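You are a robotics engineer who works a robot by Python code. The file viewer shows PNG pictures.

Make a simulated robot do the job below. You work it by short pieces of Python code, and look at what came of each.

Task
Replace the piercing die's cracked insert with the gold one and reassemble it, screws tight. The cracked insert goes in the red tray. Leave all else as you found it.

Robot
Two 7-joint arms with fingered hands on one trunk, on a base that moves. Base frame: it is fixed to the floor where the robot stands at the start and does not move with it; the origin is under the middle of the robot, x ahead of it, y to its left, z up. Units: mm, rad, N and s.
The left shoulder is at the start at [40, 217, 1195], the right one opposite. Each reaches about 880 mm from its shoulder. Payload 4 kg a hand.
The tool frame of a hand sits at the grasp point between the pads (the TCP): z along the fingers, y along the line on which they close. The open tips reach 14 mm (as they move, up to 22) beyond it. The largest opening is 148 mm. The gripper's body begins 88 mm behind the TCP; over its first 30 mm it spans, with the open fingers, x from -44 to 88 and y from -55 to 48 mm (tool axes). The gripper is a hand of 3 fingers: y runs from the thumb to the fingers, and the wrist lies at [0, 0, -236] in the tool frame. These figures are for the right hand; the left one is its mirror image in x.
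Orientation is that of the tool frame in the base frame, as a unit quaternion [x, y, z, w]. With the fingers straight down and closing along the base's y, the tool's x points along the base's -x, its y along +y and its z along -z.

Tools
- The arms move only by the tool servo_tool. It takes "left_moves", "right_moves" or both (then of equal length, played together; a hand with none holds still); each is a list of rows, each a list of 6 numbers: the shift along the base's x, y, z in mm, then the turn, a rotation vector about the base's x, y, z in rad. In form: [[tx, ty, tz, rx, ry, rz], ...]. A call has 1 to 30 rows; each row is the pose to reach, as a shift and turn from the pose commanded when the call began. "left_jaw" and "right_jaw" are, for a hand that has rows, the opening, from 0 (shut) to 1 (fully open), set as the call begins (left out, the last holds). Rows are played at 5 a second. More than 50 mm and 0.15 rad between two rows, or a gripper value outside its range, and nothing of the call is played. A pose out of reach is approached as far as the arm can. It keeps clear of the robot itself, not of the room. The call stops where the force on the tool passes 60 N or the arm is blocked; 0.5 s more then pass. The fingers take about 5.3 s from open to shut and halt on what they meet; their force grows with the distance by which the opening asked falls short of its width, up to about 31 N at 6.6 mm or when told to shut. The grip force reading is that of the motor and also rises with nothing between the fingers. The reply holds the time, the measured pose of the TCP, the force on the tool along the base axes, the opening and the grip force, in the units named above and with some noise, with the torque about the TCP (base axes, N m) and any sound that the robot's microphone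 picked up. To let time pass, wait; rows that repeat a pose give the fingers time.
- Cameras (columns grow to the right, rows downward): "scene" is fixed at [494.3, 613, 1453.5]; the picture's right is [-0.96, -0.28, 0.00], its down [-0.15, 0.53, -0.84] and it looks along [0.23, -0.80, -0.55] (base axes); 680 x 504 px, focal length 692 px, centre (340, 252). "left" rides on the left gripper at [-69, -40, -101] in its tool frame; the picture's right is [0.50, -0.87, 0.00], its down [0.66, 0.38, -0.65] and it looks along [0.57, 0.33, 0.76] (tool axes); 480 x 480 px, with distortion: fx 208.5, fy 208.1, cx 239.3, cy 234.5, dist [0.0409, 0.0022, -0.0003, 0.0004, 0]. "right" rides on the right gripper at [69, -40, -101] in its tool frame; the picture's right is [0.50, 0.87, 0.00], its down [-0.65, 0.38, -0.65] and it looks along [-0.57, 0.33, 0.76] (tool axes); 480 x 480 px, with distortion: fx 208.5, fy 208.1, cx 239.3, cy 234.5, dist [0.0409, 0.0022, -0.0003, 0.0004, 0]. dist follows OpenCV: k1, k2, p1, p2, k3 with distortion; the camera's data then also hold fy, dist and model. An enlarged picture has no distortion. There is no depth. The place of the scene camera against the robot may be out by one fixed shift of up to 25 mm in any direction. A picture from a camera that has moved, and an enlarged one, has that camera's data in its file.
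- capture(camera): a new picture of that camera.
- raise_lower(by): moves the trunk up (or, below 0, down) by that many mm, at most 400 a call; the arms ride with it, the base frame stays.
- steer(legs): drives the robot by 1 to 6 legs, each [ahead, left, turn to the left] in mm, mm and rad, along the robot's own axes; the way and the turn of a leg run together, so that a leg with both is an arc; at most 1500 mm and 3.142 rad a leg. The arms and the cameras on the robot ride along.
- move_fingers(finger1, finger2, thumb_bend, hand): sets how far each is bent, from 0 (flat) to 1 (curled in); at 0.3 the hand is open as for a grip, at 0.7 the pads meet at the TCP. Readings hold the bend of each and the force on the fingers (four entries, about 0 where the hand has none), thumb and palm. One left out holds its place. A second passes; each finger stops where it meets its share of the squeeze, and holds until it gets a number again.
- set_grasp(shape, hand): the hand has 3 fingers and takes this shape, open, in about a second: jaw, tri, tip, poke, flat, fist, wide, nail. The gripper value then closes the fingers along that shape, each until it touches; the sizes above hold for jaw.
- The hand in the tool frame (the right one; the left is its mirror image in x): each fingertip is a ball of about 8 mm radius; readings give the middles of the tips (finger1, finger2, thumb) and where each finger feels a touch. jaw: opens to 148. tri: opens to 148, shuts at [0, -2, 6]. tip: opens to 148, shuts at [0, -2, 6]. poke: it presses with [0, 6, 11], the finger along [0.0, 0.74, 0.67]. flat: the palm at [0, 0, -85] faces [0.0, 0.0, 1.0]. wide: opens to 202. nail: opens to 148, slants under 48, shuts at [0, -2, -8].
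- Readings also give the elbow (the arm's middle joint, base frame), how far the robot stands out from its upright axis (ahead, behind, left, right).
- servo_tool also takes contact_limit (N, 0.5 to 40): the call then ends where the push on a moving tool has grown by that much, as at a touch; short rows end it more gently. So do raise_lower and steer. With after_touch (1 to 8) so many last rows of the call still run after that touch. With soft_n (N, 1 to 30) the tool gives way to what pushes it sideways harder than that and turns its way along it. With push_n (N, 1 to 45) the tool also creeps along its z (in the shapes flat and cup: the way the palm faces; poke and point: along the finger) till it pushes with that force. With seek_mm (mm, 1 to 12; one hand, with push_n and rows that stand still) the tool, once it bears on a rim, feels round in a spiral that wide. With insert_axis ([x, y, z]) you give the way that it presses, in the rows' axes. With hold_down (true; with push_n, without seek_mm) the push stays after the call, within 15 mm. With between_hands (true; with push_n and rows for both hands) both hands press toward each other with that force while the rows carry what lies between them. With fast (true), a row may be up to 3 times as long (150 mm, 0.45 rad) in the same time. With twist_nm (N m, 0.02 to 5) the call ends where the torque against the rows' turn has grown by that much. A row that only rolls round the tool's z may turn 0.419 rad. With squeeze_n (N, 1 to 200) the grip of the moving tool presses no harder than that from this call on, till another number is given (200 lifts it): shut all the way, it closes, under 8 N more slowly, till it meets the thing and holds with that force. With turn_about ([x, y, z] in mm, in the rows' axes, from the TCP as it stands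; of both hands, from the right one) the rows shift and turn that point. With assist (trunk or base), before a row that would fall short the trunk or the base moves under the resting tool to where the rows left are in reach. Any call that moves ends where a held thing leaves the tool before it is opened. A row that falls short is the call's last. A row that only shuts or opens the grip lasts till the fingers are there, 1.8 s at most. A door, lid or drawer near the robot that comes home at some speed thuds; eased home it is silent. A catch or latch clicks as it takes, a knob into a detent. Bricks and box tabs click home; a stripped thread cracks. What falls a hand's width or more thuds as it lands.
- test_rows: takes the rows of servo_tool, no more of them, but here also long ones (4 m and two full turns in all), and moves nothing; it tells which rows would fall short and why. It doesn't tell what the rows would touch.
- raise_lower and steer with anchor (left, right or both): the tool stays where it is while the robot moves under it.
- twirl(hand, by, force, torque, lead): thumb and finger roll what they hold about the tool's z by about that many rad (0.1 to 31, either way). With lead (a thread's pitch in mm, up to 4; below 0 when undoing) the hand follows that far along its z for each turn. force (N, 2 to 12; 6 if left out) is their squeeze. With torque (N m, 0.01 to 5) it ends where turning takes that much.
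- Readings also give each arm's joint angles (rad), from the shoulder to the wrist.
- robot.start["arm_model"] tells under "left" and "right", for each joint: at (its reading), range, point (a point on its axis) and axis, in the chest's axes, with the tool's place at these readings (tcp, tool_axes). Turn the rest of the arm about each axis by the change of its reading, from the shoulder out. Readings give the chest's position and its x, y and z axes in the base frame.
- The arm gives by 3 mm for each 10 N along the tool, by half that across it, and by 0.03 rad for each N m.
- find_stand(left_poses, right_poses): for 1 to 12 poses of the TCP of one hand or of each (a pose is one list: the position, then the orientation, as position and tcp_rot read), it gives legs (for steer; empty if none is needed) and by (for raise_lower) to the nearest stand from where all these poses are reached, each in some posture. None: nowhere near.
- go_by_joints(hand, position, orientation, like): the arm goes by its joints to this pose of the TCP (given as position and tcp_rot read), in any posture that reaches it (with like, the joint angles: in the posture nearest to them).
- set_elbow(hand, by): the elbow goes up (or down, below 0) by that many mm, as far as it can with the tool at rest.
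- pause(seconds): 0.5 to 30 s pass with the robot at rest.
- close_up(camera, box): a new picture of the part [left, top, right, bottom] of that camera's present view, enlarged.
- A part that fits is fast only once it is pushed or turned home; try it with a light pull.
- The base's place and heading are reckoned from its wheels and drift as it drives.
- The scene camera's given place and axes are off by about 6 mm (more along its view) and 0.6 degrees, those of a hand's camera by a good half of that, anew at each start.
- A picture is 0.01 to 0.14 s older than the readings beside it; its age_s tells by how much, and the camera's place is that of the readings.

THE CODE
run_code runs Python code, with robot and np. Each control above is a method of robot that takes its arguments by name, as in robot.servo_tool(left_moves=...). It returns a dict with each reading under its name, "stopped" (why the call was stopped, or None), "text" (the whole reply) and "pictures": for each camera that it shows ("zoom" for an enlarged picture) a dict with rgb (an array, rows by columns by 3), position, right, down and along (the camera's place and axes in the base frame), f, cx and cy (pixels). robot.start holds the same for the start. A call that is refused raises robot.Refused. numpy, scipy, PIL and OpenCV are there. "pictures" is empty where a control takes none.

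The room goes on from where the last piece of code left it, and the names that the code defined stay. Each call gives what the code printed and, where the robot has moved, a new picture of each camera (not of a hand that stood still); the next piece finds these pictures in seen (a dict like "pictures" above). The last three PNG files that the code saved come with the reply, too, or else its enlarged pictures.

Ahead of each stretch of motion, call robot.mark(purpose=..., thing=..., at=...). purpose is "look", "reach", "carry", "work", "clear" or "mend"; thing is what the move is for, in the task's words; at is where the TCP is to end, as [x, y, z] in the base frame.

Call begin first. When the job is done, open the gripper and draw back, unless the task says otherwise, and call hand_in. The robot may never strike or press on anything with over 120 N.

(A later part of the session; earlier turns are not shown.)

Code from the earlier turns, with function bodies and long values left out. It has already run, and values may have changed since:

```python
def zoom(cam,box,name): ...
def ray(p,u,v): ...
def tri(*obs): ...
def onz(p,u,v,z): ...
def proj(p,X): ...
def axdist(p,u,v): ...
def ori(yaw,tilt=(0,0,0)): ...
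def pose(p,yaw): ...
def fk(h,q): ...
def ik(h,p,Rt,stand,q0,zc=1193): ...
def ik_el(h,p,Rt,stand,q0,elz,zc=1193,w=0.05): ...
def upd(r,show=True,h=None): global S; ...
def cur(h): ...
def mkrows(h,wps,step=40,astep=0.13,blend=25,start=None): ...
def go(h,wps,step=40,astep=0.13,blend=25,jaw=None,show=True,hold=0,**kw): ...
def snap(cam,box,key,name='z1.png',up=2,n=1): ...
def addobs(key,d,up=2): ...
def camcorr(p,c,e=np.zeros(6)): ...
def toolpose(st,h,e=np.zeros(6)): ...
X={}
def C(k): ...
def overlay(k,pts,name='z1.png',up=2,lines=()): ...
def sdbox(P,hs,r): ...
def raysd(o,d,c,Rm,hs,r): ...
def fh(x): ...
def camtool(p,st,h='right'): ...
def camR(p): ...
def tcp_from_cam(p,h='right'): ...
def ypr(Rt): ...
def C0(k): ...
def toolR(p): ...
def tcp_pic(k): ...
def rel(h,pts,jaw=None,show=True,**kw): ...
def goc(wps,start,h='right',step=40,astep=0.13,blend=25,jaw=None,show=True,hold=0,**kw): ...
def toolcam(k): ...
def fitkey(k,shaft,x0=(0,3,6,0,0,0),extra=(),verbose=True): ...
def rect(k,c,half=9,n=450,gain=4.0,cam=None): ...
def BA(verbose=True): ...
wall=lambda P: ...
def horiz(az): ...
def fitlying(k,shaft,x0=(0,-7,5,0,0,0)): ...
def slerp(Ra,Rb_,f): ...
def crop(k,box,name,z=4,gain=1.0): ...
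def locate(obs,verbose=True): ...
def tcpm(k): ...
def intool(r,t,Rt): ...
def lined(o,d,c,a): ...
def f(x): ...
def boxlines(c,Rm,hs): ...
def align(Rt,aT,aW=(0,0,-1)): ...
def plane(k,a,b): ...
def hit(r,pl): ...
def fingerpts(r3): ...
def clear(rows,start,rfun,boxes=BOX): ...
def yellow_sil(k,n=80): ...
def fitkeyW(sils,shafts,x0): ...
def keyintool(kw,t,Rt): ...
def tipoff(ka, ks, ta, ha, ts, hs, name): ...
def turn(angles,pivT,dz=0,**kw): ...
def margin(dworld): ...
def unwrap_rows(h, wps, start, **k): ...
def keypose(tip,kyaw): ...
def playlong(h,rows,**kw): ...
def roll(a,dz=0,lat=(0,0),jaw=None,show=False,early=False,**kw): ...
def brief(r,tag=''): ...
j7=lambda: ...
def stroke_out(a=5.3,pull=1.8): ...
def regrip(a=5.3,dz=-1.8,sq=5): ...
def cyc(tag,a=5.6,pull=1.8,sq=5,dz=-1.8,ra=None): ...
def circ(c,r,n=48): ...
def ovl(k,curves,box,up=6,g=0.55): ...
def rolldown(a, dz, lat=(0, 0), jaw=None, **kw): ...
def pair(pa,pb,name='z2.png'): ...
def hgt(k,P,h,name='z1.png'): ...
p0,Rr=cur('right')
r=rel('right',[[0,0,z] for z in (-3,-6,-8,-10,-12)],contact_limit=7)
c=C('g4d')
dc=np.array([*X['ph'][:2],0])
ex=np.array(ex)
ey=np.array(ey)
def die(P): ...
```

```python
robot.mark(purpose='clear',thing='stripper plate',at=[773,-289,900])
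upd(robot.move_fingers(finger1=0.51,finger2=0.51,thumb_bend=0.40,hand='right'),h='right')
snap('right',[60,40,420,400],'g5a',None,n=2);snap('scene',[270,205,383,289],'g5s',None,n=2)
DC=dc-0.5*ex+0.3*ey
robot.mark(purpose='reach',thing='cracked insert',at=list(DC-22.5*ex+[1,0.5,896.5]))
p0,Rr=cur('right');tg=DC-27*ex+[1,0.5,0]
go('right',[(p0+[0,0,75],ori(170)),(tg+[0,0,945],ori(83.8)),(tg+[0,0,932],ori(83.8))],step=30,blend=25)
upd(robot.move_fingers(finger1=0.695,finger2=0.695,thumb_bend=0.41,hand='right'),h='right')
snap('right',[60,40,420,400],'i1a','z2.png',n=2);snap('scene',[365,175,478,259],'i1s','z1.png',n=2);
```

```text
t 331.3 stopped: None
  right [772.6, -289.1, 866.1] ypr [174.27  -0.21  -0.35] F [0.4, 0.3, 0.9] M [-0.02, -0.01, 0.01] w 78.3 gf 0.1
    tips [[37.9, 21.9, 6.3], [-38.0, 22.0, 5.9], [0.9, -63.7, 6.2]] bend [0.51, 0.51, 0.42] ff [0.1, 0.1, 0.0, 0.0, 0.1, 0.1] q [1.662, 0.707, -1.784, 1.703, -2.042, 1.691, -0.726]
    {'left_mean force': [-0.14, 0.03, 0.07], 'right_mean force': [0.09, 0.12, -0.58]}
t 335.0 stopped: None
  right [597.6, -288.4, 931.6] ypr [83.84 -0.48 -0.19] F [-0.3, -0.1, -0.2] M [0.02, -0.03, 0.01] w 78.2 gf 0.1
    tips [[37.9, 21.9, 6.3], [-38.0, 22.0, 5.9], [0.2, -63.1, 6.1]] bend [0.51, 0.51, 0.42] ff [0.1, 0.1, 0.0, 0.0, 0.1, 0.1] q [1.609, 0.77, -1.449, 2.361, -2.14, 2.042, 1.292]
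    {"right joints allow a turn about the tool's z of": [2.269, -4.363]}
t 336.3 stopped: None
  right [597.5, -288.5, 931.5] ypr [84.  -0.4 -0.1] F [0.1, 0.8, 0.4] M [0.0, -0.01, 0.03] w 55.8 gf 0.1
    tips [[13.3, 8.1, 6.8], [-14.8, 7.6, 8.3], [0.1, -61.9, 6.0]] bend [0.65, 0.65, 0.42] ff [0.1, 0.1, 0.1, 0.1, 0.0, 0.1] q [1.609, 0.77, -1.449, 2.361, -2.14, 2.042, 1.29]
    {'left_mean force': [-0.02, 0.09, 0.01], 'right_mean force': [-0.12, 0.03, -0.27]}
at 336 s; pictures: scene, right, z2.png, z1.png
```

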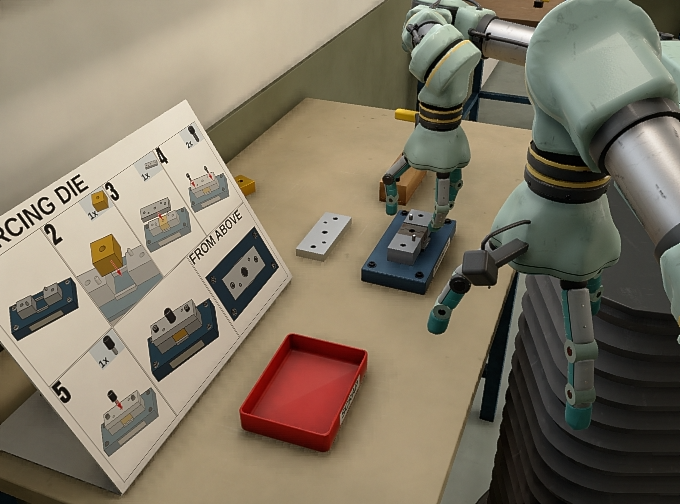

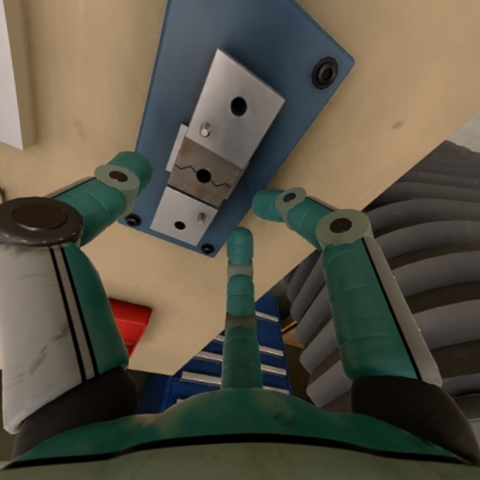

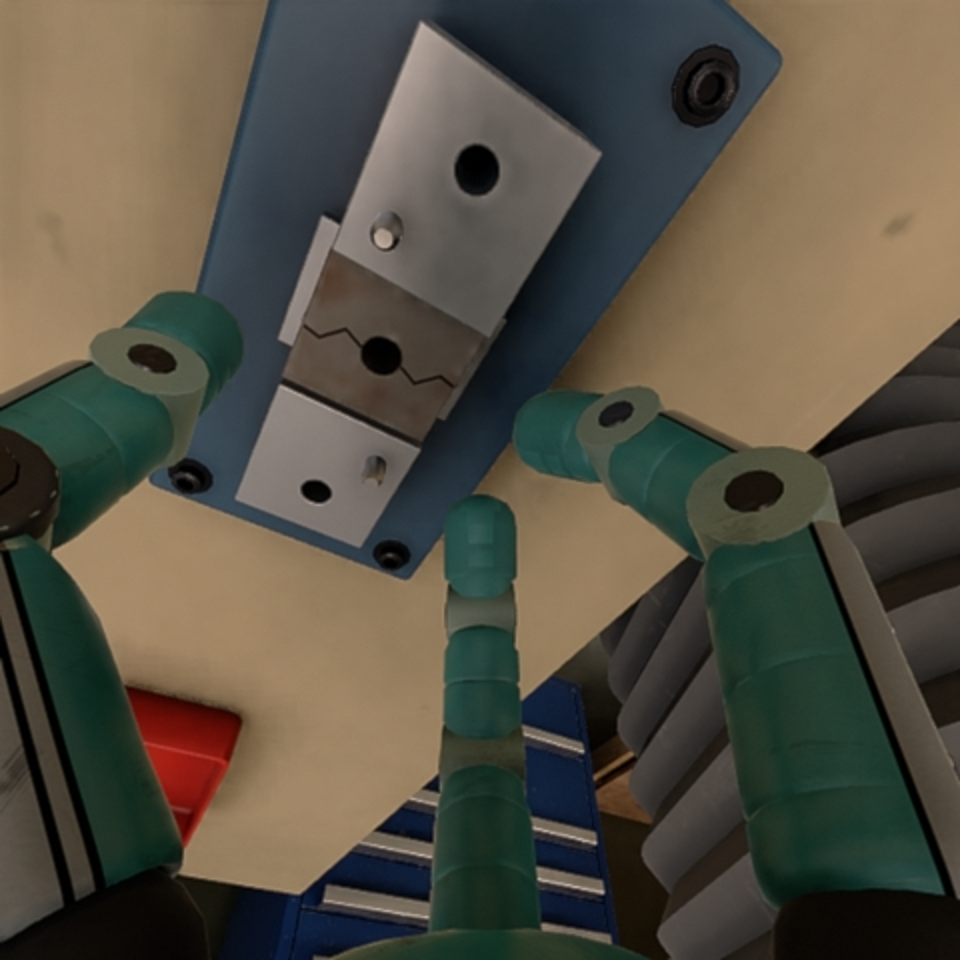

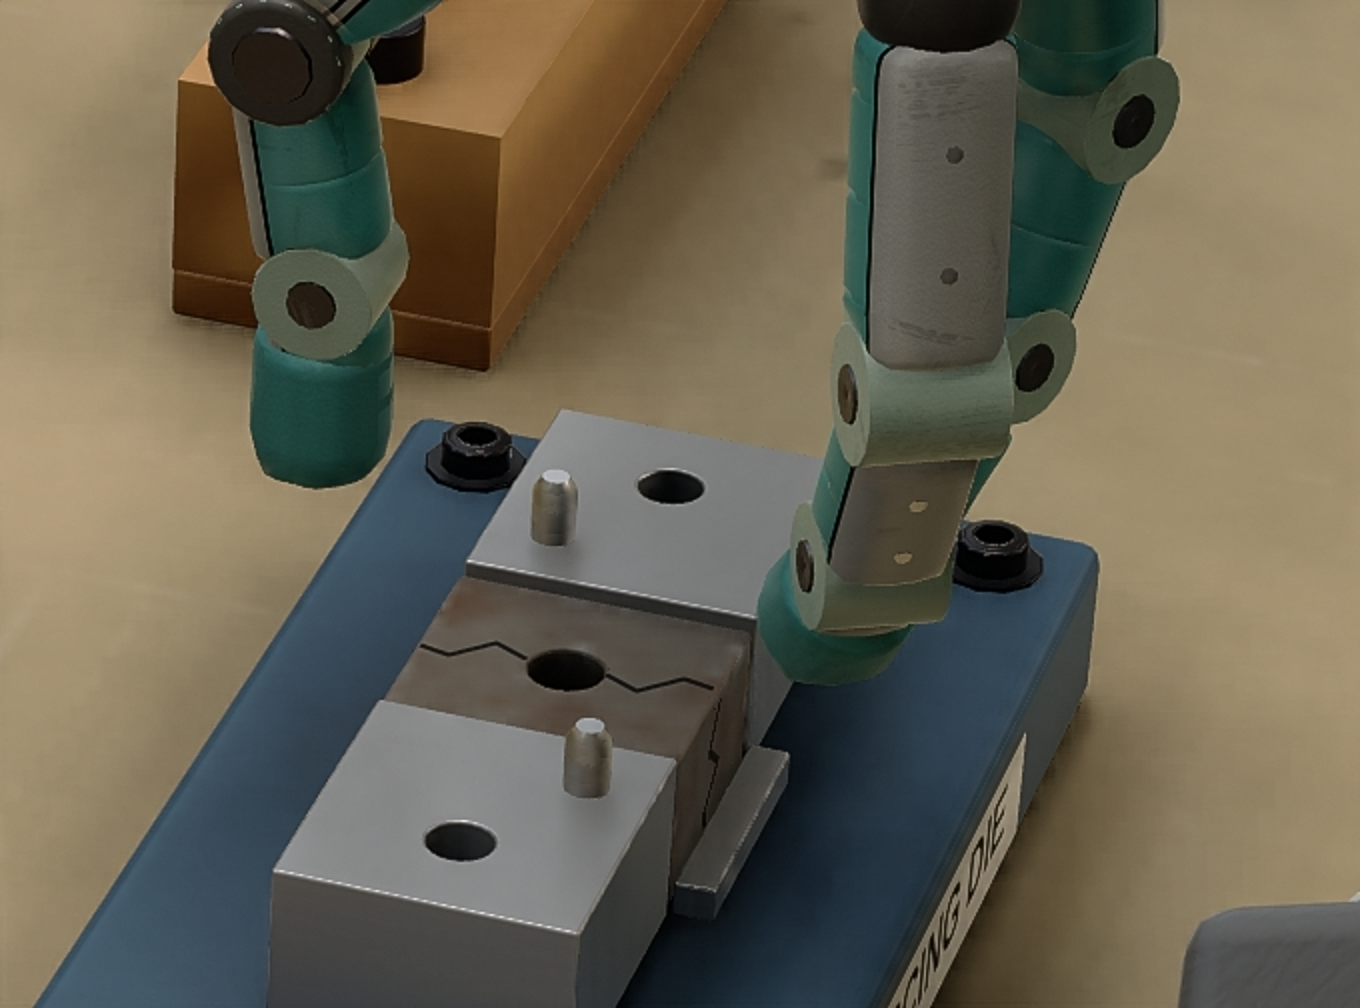

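```python
for n,(a,b) in {'bn_nl':(19.9,62.2),'bn_nr':(-19.9,62.2),'bn_fl':(19.9,18.8),'bn_fr':(-19.9,18.8),'bf_nl':(19.9,-18.8),'bf_nr':(-19.9,-18.8),'bf_fl':(19.9,-62.2),'bf_fr':(-19.9,-62.2),'tA':(0,47.2),'tB':(0,-47.2)}.items(): X[n]=DC+a*ex+b*ey+[0,0,899.5]
T,Rt=locate({'i1a':{'bf_fl':(421,19),'bf_fr':(602,153),'bf_nl':(333,248),'bf_nr':(490,337),'bn_fl':(281,385),'bn_fr':(420,449),'bn_nl':(236,499),'bn_nr':(361,547),'tA':(316,491),'tB':(476.5,169)}})
print(T,ypr(Rt),Rt.inv().apply(DC+[0,0,897.5]-T))
for n,a,s in (('ih',(381,356),(567,668)),('tdB',(385,237),(556,477)),('tdA',(373.5,481),(590,725))):
    P,e=tri((C('i1a'),a[0]/2,a[1]/2),(C('i1s'),s[0]/2,s[1]/2));print(n,P,e,(P-DC)@ex,(P-DC)@ey);X[n]=P
def relto(T,Rt,wps,**k): return goc(wps,(T,Rt),**k)
tg=DC-25.5*ex+[0,0,897.0]
relto(T,Rt,[(tg+[-1,0,12],ori(83.8)),(tg,ori(83.8))],step=12,blend=5)
snap('right',[60,40,420,400],'i2a','z2.png',n=2);snap('scene',[365,175,478,259],'i2s','z1.png',n=2);
```

```text
loc e [ 0.16  0.24 -0.04 -0.    0.01 -0.08] max res 1.4
[ 596.15 -288.07  931.56] [83.86 -0.53 -0.28] [  0.13 -28.3   34.33]
ih [ 624.98 -291.66  897.77] [0.1, 0.1] 0.42538293844801284 -0.22757173738736594
tdB [ 632.39 -321.62  908.5 ] [0.1, 0.1] 11.024594902910346 -29.20712067701473
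tdA [ 616.61 -261.71  908.46] [0.3, 0.3] -11.132868779003818 28.645289188303863
t 337.7 stopped: None
  right [599.7, -288.9, 897.2] ypr [84.    0.32  0.02] F [-0.2, 0.6, -0.3] M [0.01, -0.01, 0.0] w 52.0 gf 0.0
    tips [[8.5, 5.6, 5.5], [-7.8, 3.9, 6.0], [0.1, -61.9, 6.0]] bend [0.69, 0.69, 0.42] ff [0.1, 0.1, 0.0, 0.1, 0.1, 0.0] q [1.534, 0.782, -1.492, 2.353, -2.206, 1.988, 1.292]
    {"right joints allow a turn about the tool's z of": [2.269, -4.538]}
at 338 s; pictures: scene, right, z2.png, z1.png
```

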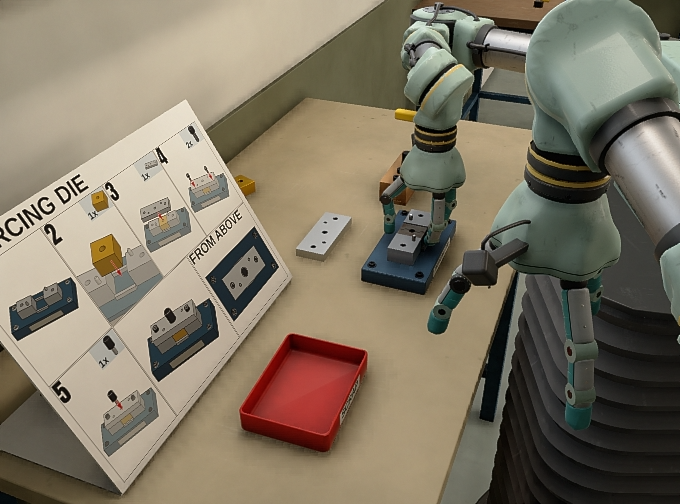

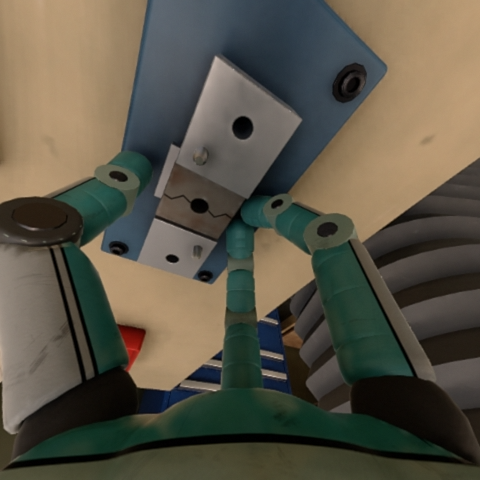

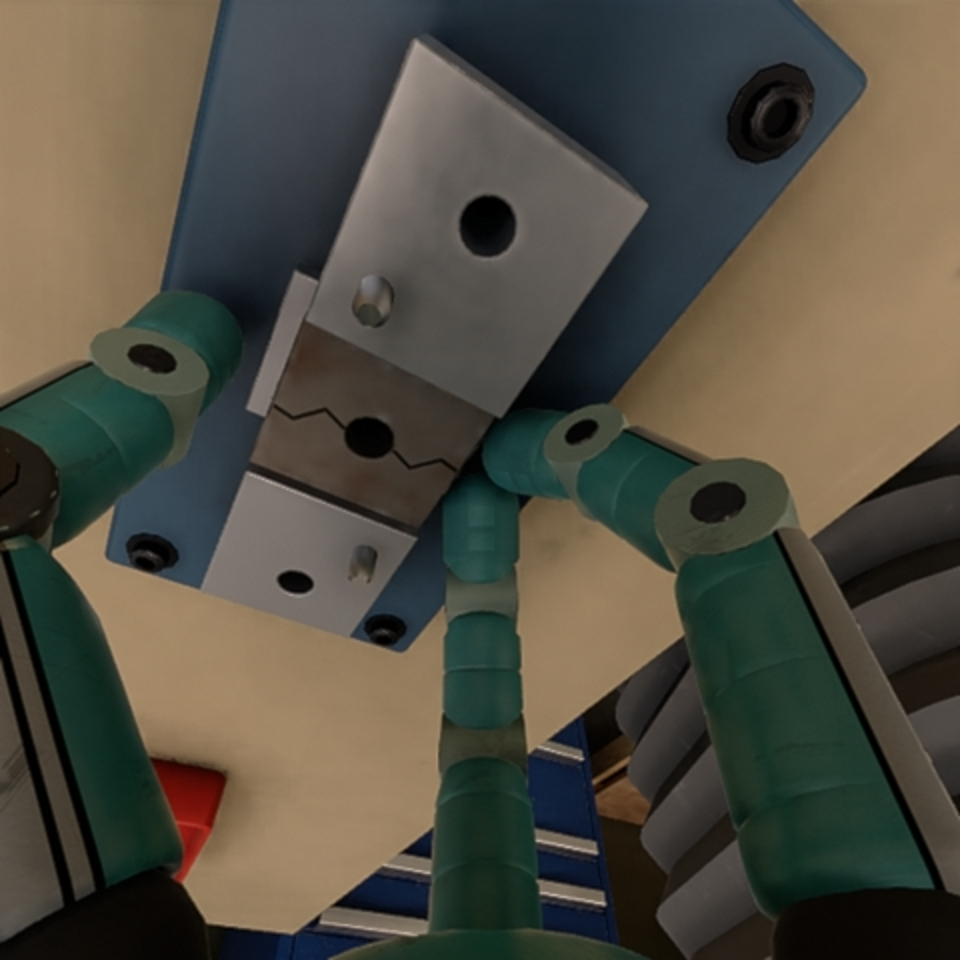

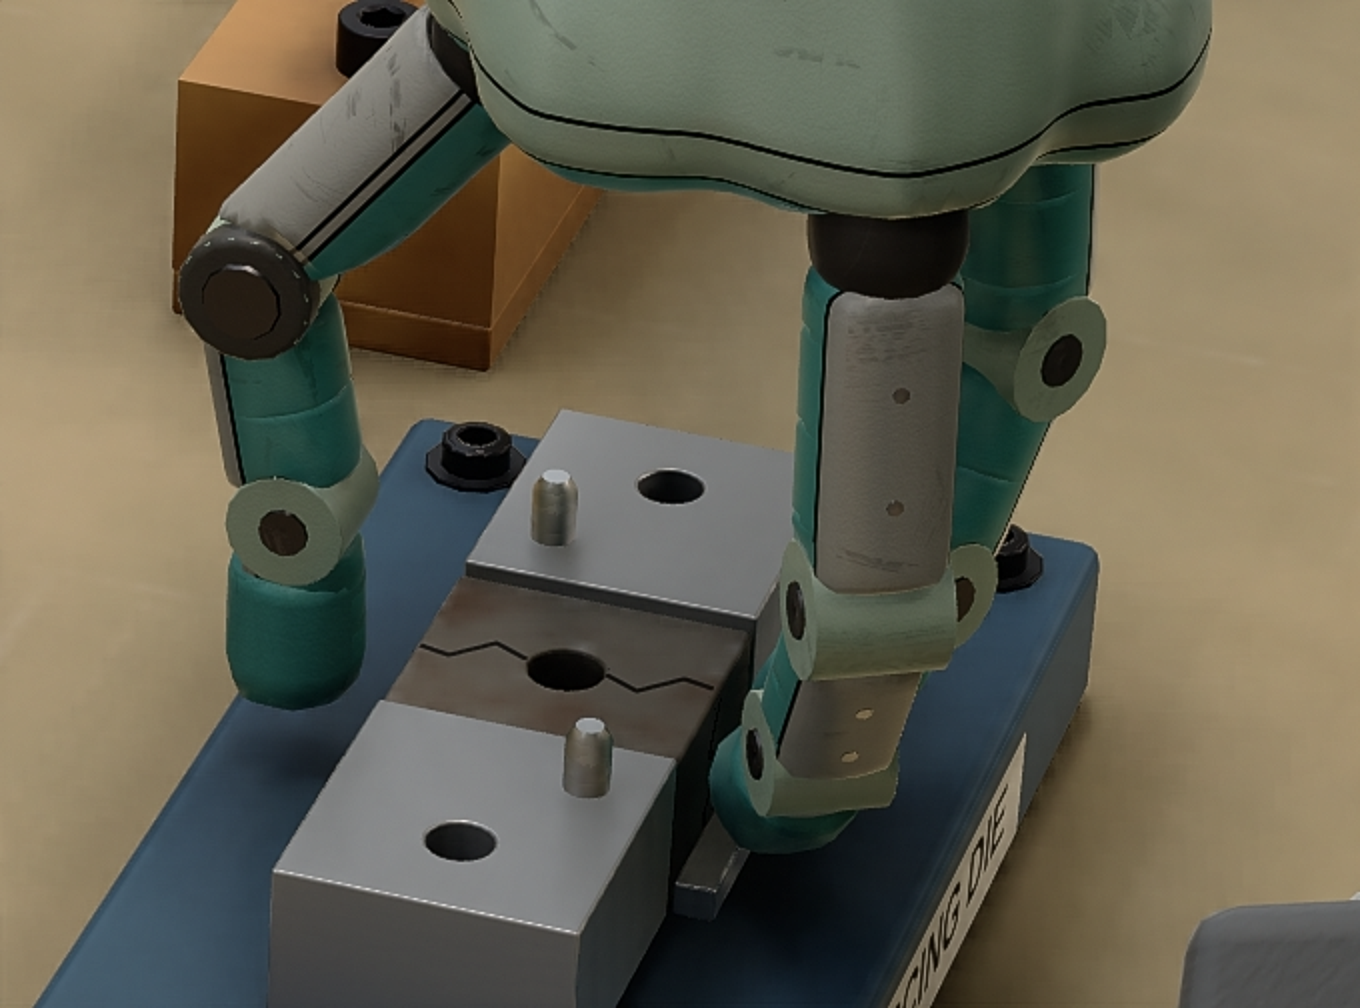

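```python
r=rel('right',[list(ex*3),list(ex*5.0)],squeeze_n=13,show=False);brief(r,'touch');print(r['right_fingertips'],r['right_shape'])
upd(robot.move_fingers(finger1=0.71,finger2=0.71,thumb_bend=0.62,hand='right'),h='right')
snap('right',[60,40,420,400],'i3a','z2.png',n=2);snap('scene',[365,175,478,259],'i3s','z1.png',n=2);
```

```text
touch t 338.6 [604.1, -289.5, 897.4] j7 1.274 F [-1.4, 0.2, 0.0] Mz 0.0 w 52.8 ff [0.9, 0.7, 0.0, 0.1, 0.0, 0.0] [[9.8, -0.8, 6.0], [-8.0, -1.8, 5.8], None] None  []
[[9.5, 5.9, 6.3], [-7.8, 3.9, 6.0], [0.1, -61.9, 6.0]] fingers
t 339.5 stopped: None
  right [604.8, -288.9, 899.4] ypr [84.  0. -0.] F [-2.5, 0.1, 0.6] M [-0.01, -0.03, 0.01] w 37.3 gf 8.0
    tips [[6.9, 5.2, 5.7], [-6.6, 4.8, 6.3], [-0.3, -47.4, 8.0]] bend [0.7, 0.7, 0.52] ff [5.2, 5.5, 0.0, 0.0, 5.1, 0.1] q [1.538, 0.785, -1.494, 2.339, -2.206, 1.986, 1.274]
    {'left_mean force': [-0.06, -0.03, -0.14], 'right_mean force': [-2.13, -0.11, 0.85], 'right_touch': [[5.7, 0.6, 5.7], [-5.2, -0.5, 5.7], [0.4, -40.7, 7.6]]}
at 340 s; pictures: scene, right, z2.png, z1.png
```

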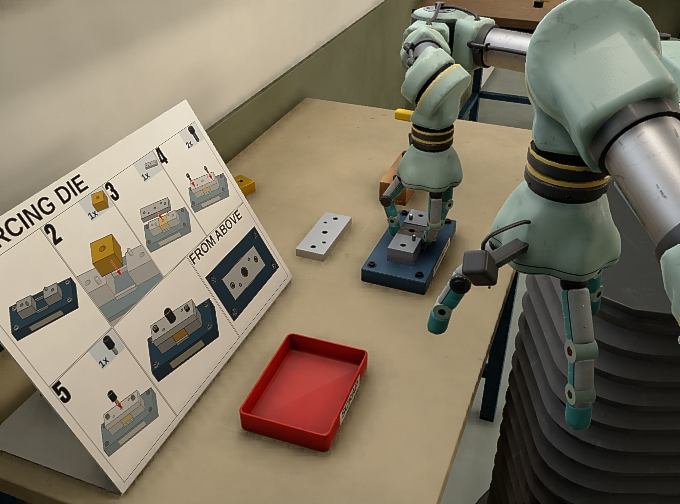

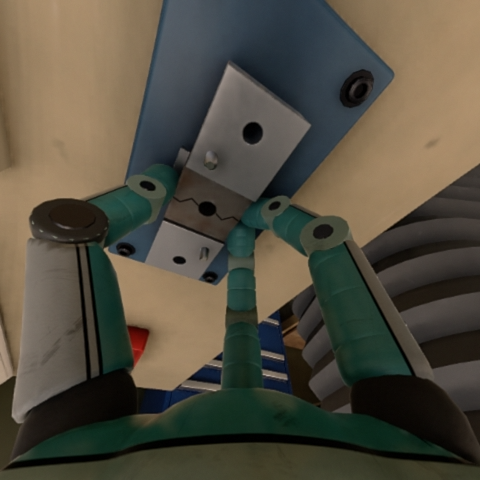

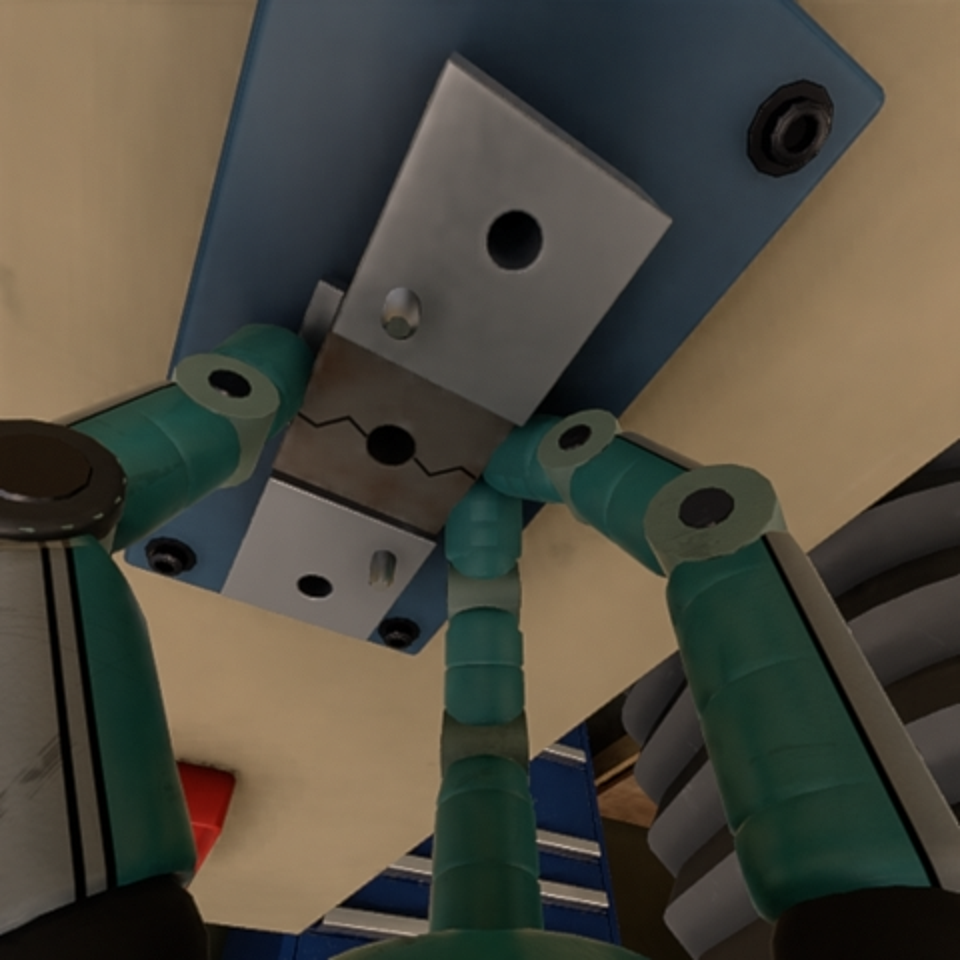

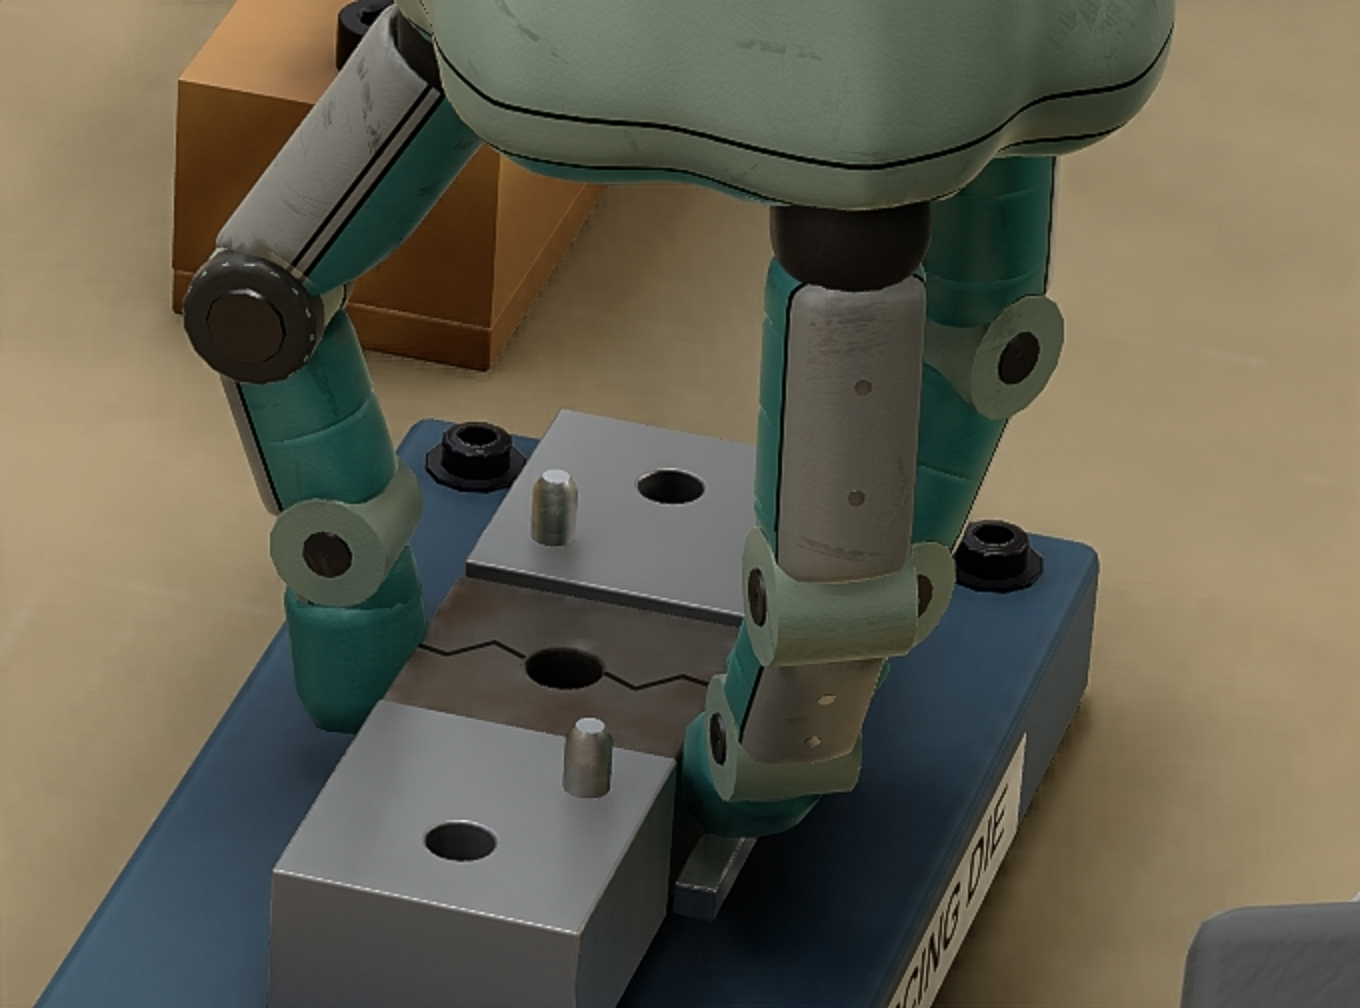

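```python
robot.mark(purpose='carry',thing='cracked insert: to the red tray',at=[668,45,877])
r=rel('right',[[0.1,0,0.2],[0.2,0,0.5],[0.5,0,1.5],[0.8,0,4],[1,0,8],[1,0,13],[1,0,18]],contact_limit=8)
snap('right',[60,40,420,400],'i4a','z2.png',n=2);snap('scene',[365,175,478,259],'i4s','z1.png',n=2);snap('scene',[225,320,395,460],'tray','z3.png',n=2);
```

```text
t 341.5 stopped: None
  right [606.7, -289.0, 915.9] ypr [84.    0.32  0.02] F [0.0, -0.3, -2.5] M [0.01, 0.05, 0.01] w 37.4 gf 8.0
    tips [[6.6, 5.1, 7.2], [-6.2, 4.1, 6.3], [-0.3, -47.4, 8.0]] bend [0.7, 0.7, 0.52] ff [4.5, 5.3, 0.1, 0.1, 6.0, 0.0] q [1.574, 0.784, -1.471, 2.33, -2.166, 2.011, 1.258]
    {'right_touch': [[4.0, 0.3, 7.2], [-3.7, 1.2, 6.0], [0.0, -42.4, 7.8]], "right joints allow a turn about the tool's z of": [2.269, -4.363]}
at 342 s; pictures: scene, right, z2.png, z1.png, z3.png
```

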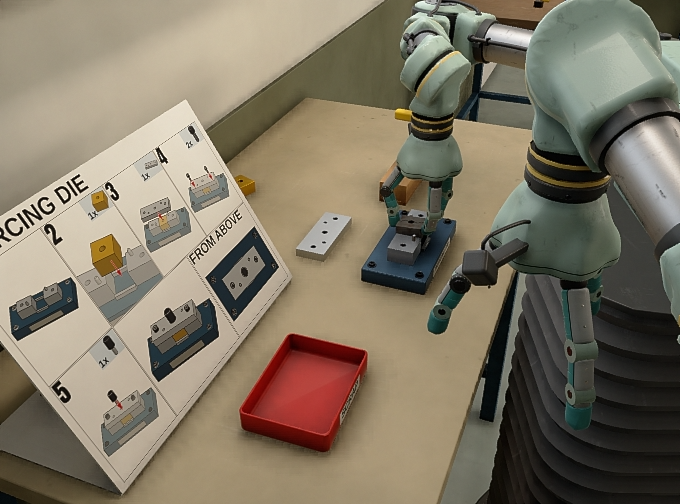

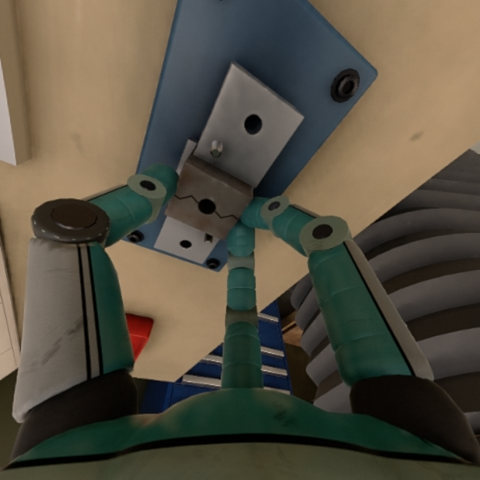

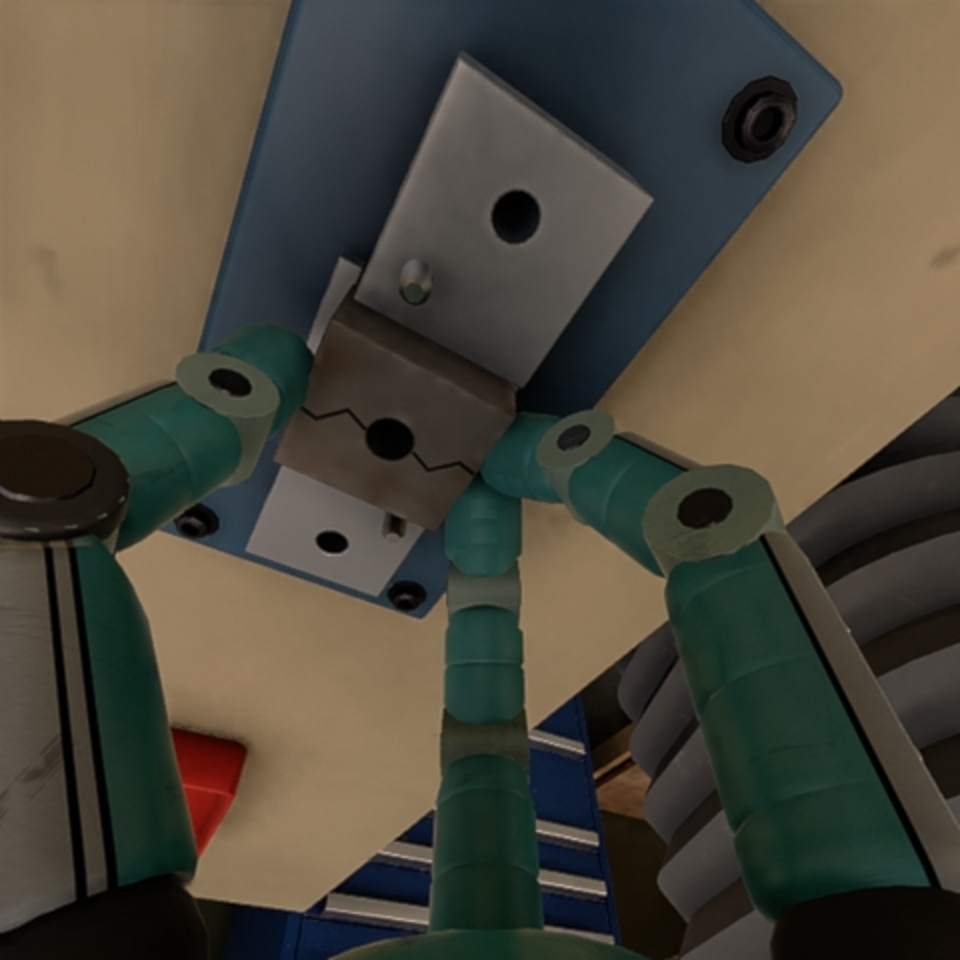

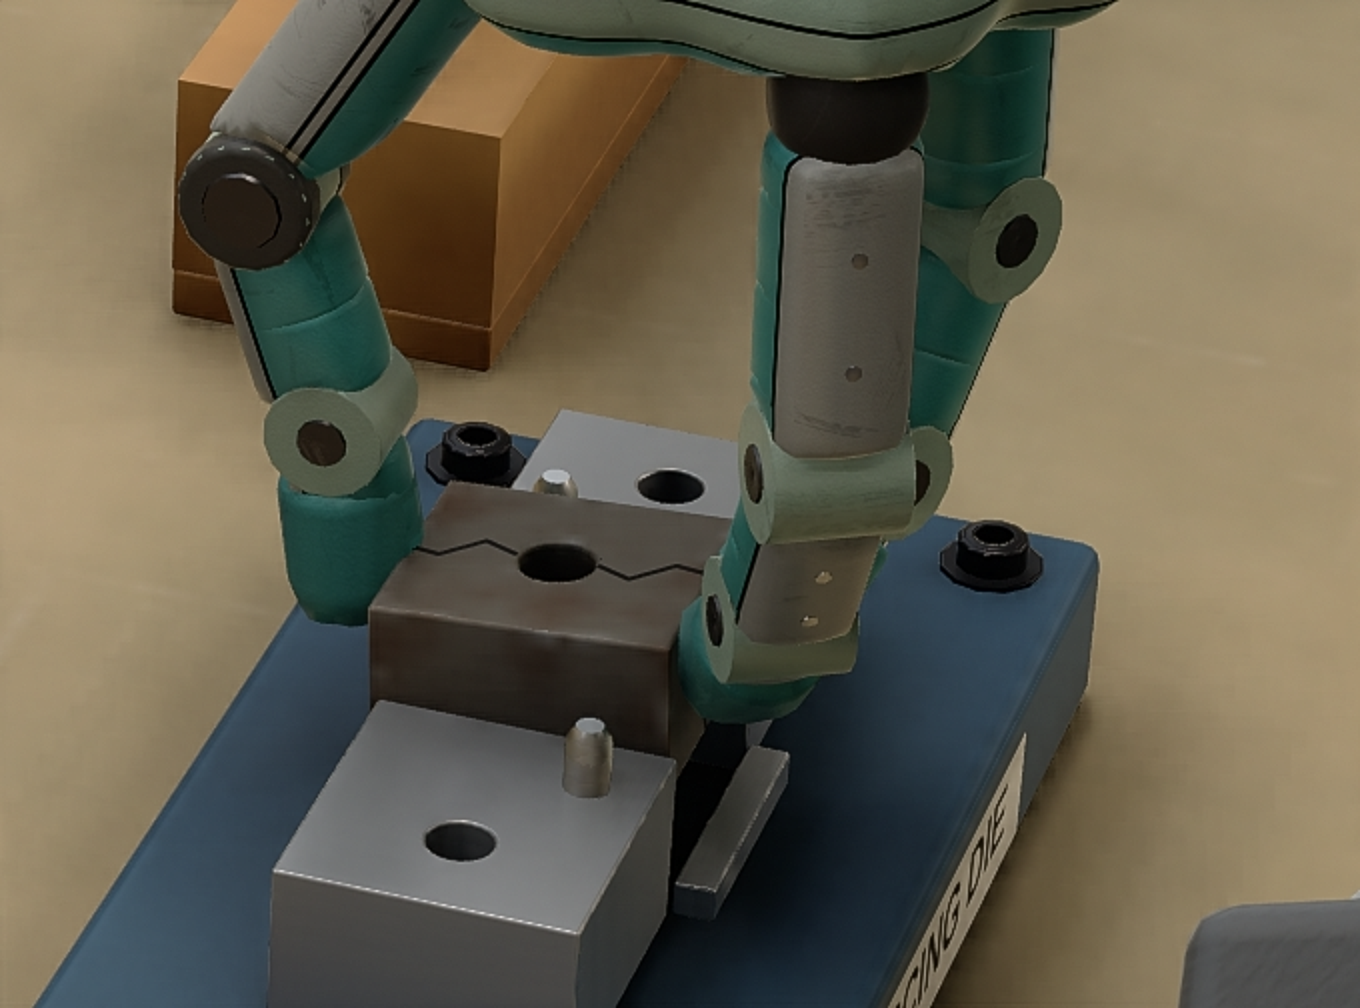

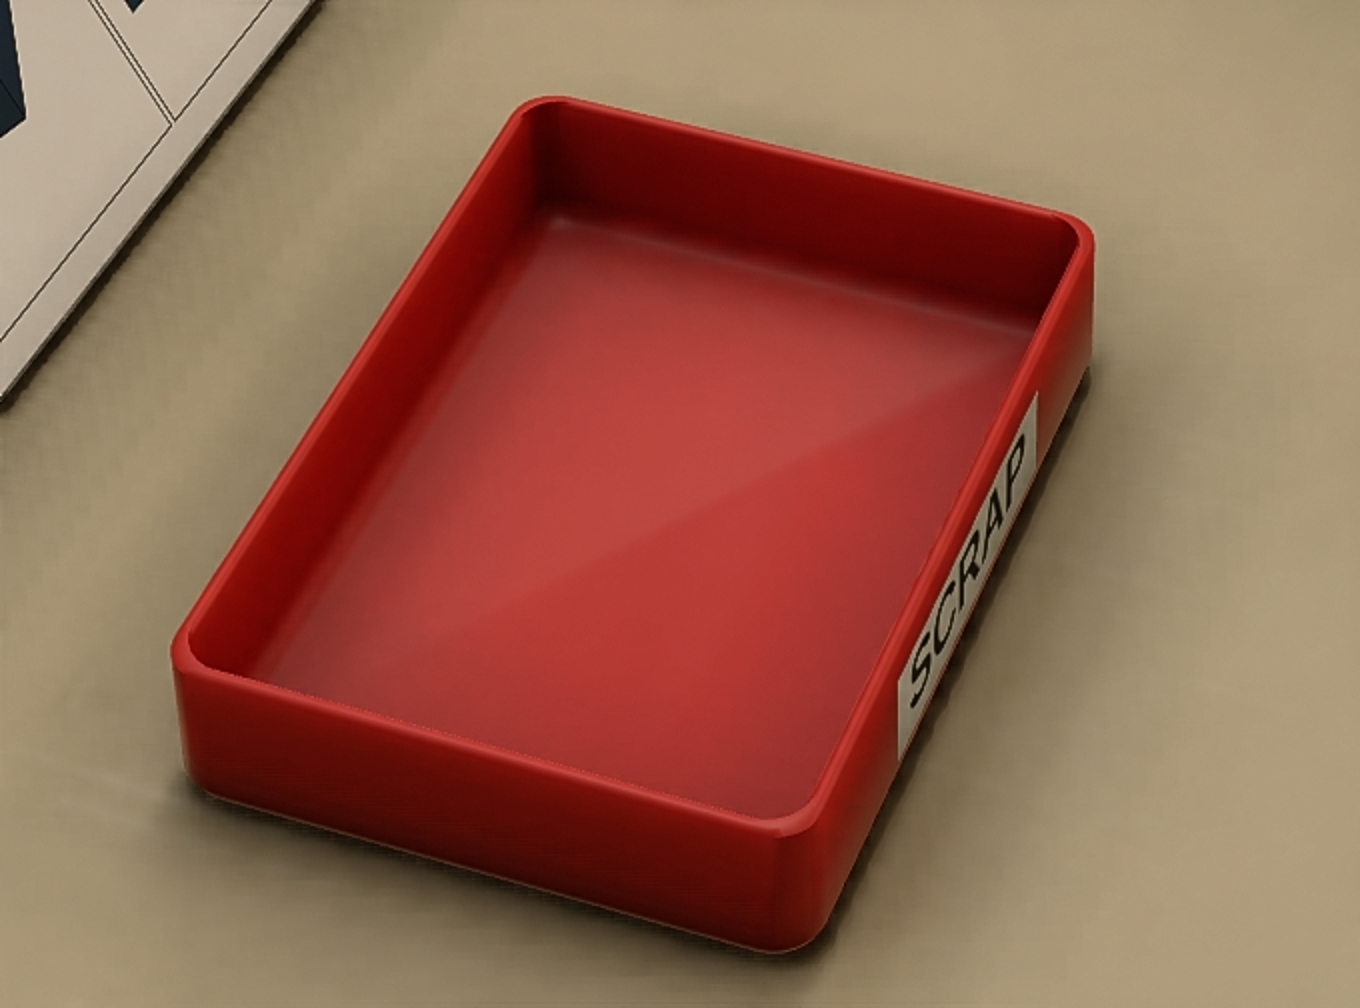

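```python
c=C('tray');TR=[onz(c,u/2,v/2,878) for u,v in ((525,88),(1108,222),(808,842),(160,664))];print(np.round(TR));TC=np.mean(TR,0);print(TC)
r=rel('right',[[0,0,2]],squeeze_n=20,show=False);brief(r,'sq')
upd(robot.move_fingers(finger1=0.73,finger2=0.73,thumb_bend=0.66,hand='right'),h='right')
snap('right',[60,40,420,400],'i5a','z2.png',n=2);snap('scene',[365,175,478,259],'i5s','z1.png',n=2)
p0,Rr=cur('right')
rows=mkrows('right',[(p0+[0,0,36],None),([TC[0]-20,TC[1]-10,950],ori(88)),([TC[0]-20,TC[1]-10,876],ori(88))],step=30,blend=15)
print(len(rows),robot.test_rows(right_moves=rows)['text'])
```

```text
[[740. -30. 878.]
 [628. -23. 878.]
 [640. 127. 878.]
 [749. 120. 878.]]
[689.16  48.54 878.  ]
sq t 342.3 [607.1, -288.7, 919.1] j7 1.255 F [-0.4, -0.8, -2.0] Mz 0.0 w 36.9 ff [4.6, 5.6, 0.0, 0.1, 7.2, 0.0] [[3.8, -1.4, 4.8], [-5.1, -1.1, 5.5], [-0.1, -42.7, 5.7]] None  []
t 343.7 stopped: None
  right [607.2, -288.7, 919.1] ypr [84.   0.4  0.1] F [-0.1, 0.0, -0.5] M [0.03, 0.07, 0.01] w 36.7 gf 16.6
    tips [[6.0, 2.9, 4.0], [-6.2, 2.9, 4.0], [-0.2, -47.4, 9.9]] bend [0.71, 0.71, 0.54] ff [9.7, 9.7, 0.0, 0.0, 14.1, 0.0] q [1.578, 0.784, -1.468, 2.328, -2.161, 2.014, 1.255]
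    {'left_mean force': [0.15, -0.1, -0.18], 'right_mean force': [0.12, 0.1, -1.34], 'right_touch': [[5.0, -1.2, 8.0], [-5.1, -1.5, 8.0], [-0.2, -42.7, 6.4]]}
16 every row is in reach
right fingertips at the last pose, as now bent (base frame): [[665.0, 32.0, 871.0], [666.0, 44.0, 871.0], [717.0, 36.0, 865.0]]
at 344 s; pictures: scene, z2.png, z1.png
```

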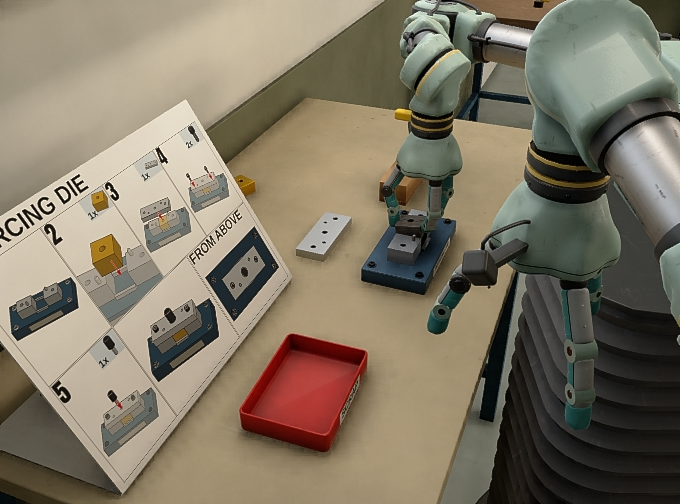

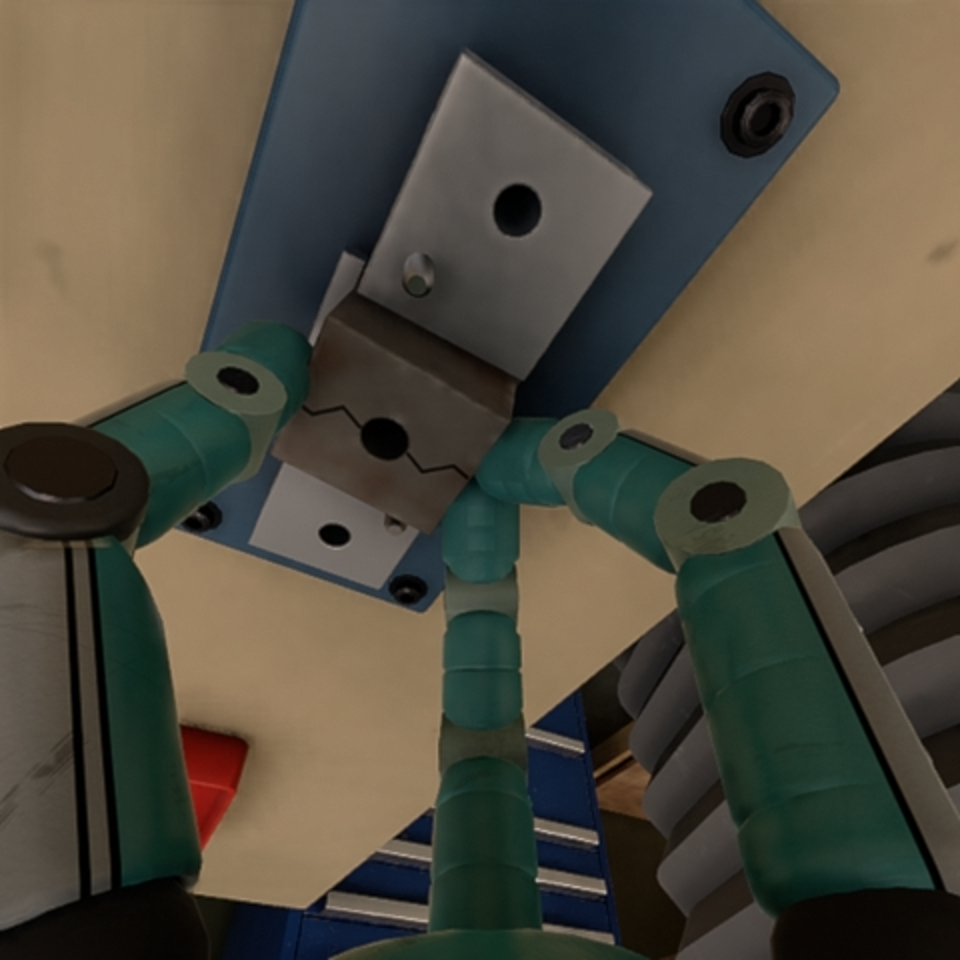

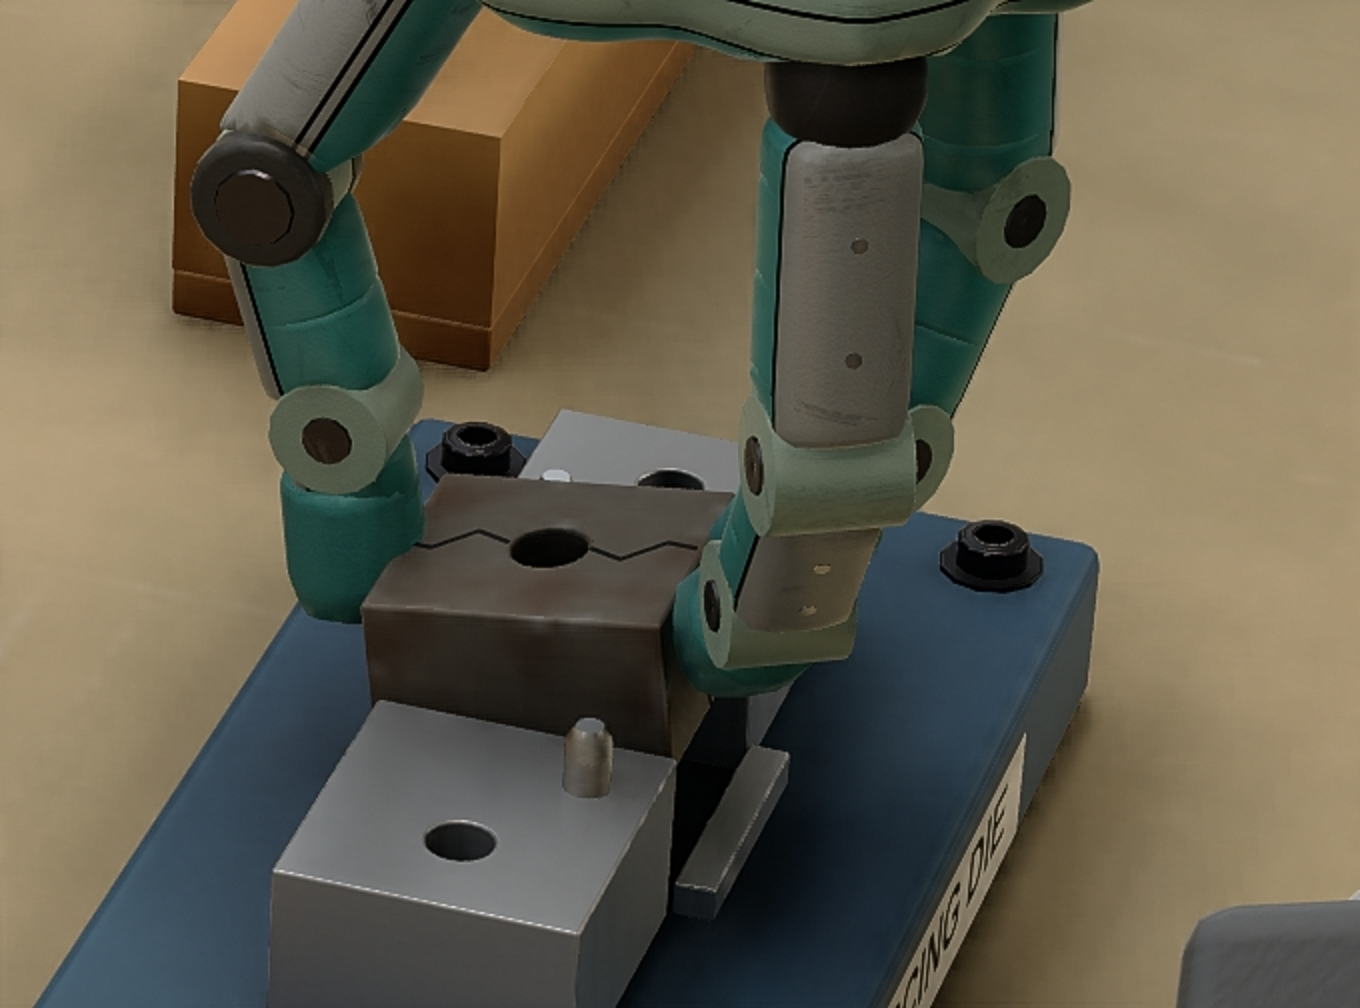

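```python
r=rel('right',[[0,0,4],[0,0,12],[0,0,20],[0,0,25]],squeeze_n=17)
snap('right',[60,40,420,400],'i6a','z2.png',n=2);snap('scene',[365,175,478,259],'i6s','z1.png',n=2);
```

```text
t 344.9 stopped: None
  right [605.4, -287.9, 943.0] ypr [84.    0.32  0.02] F [0.5, -0.7, -2.4] M [-0.02, 0.06, -0.01] w 36.8 gf 16.3
    tips [[5.6, 1.5, 4.3], [-5.5, 2.0, 4.7], [0.1, -49.5, 10.3]] bend [0.71, 0.71, 0.54] ff [9.3, 9.3, 0.1, 0.1, 13.3, 0.0] q [1.632, 0.78, -1.438, 2.316, -2.107, 2.053, 1.234]
    {'right_touch': [[4.5, -1.6, 8.5], [-5.0, -2.1, 8.8], [-0.7, -44.3, 6.6]], "right joints allow a turn about the tool's z of": [2.269, -4.363]}
at 345 s; pictures: scene, right, z2.png, z1.png
```

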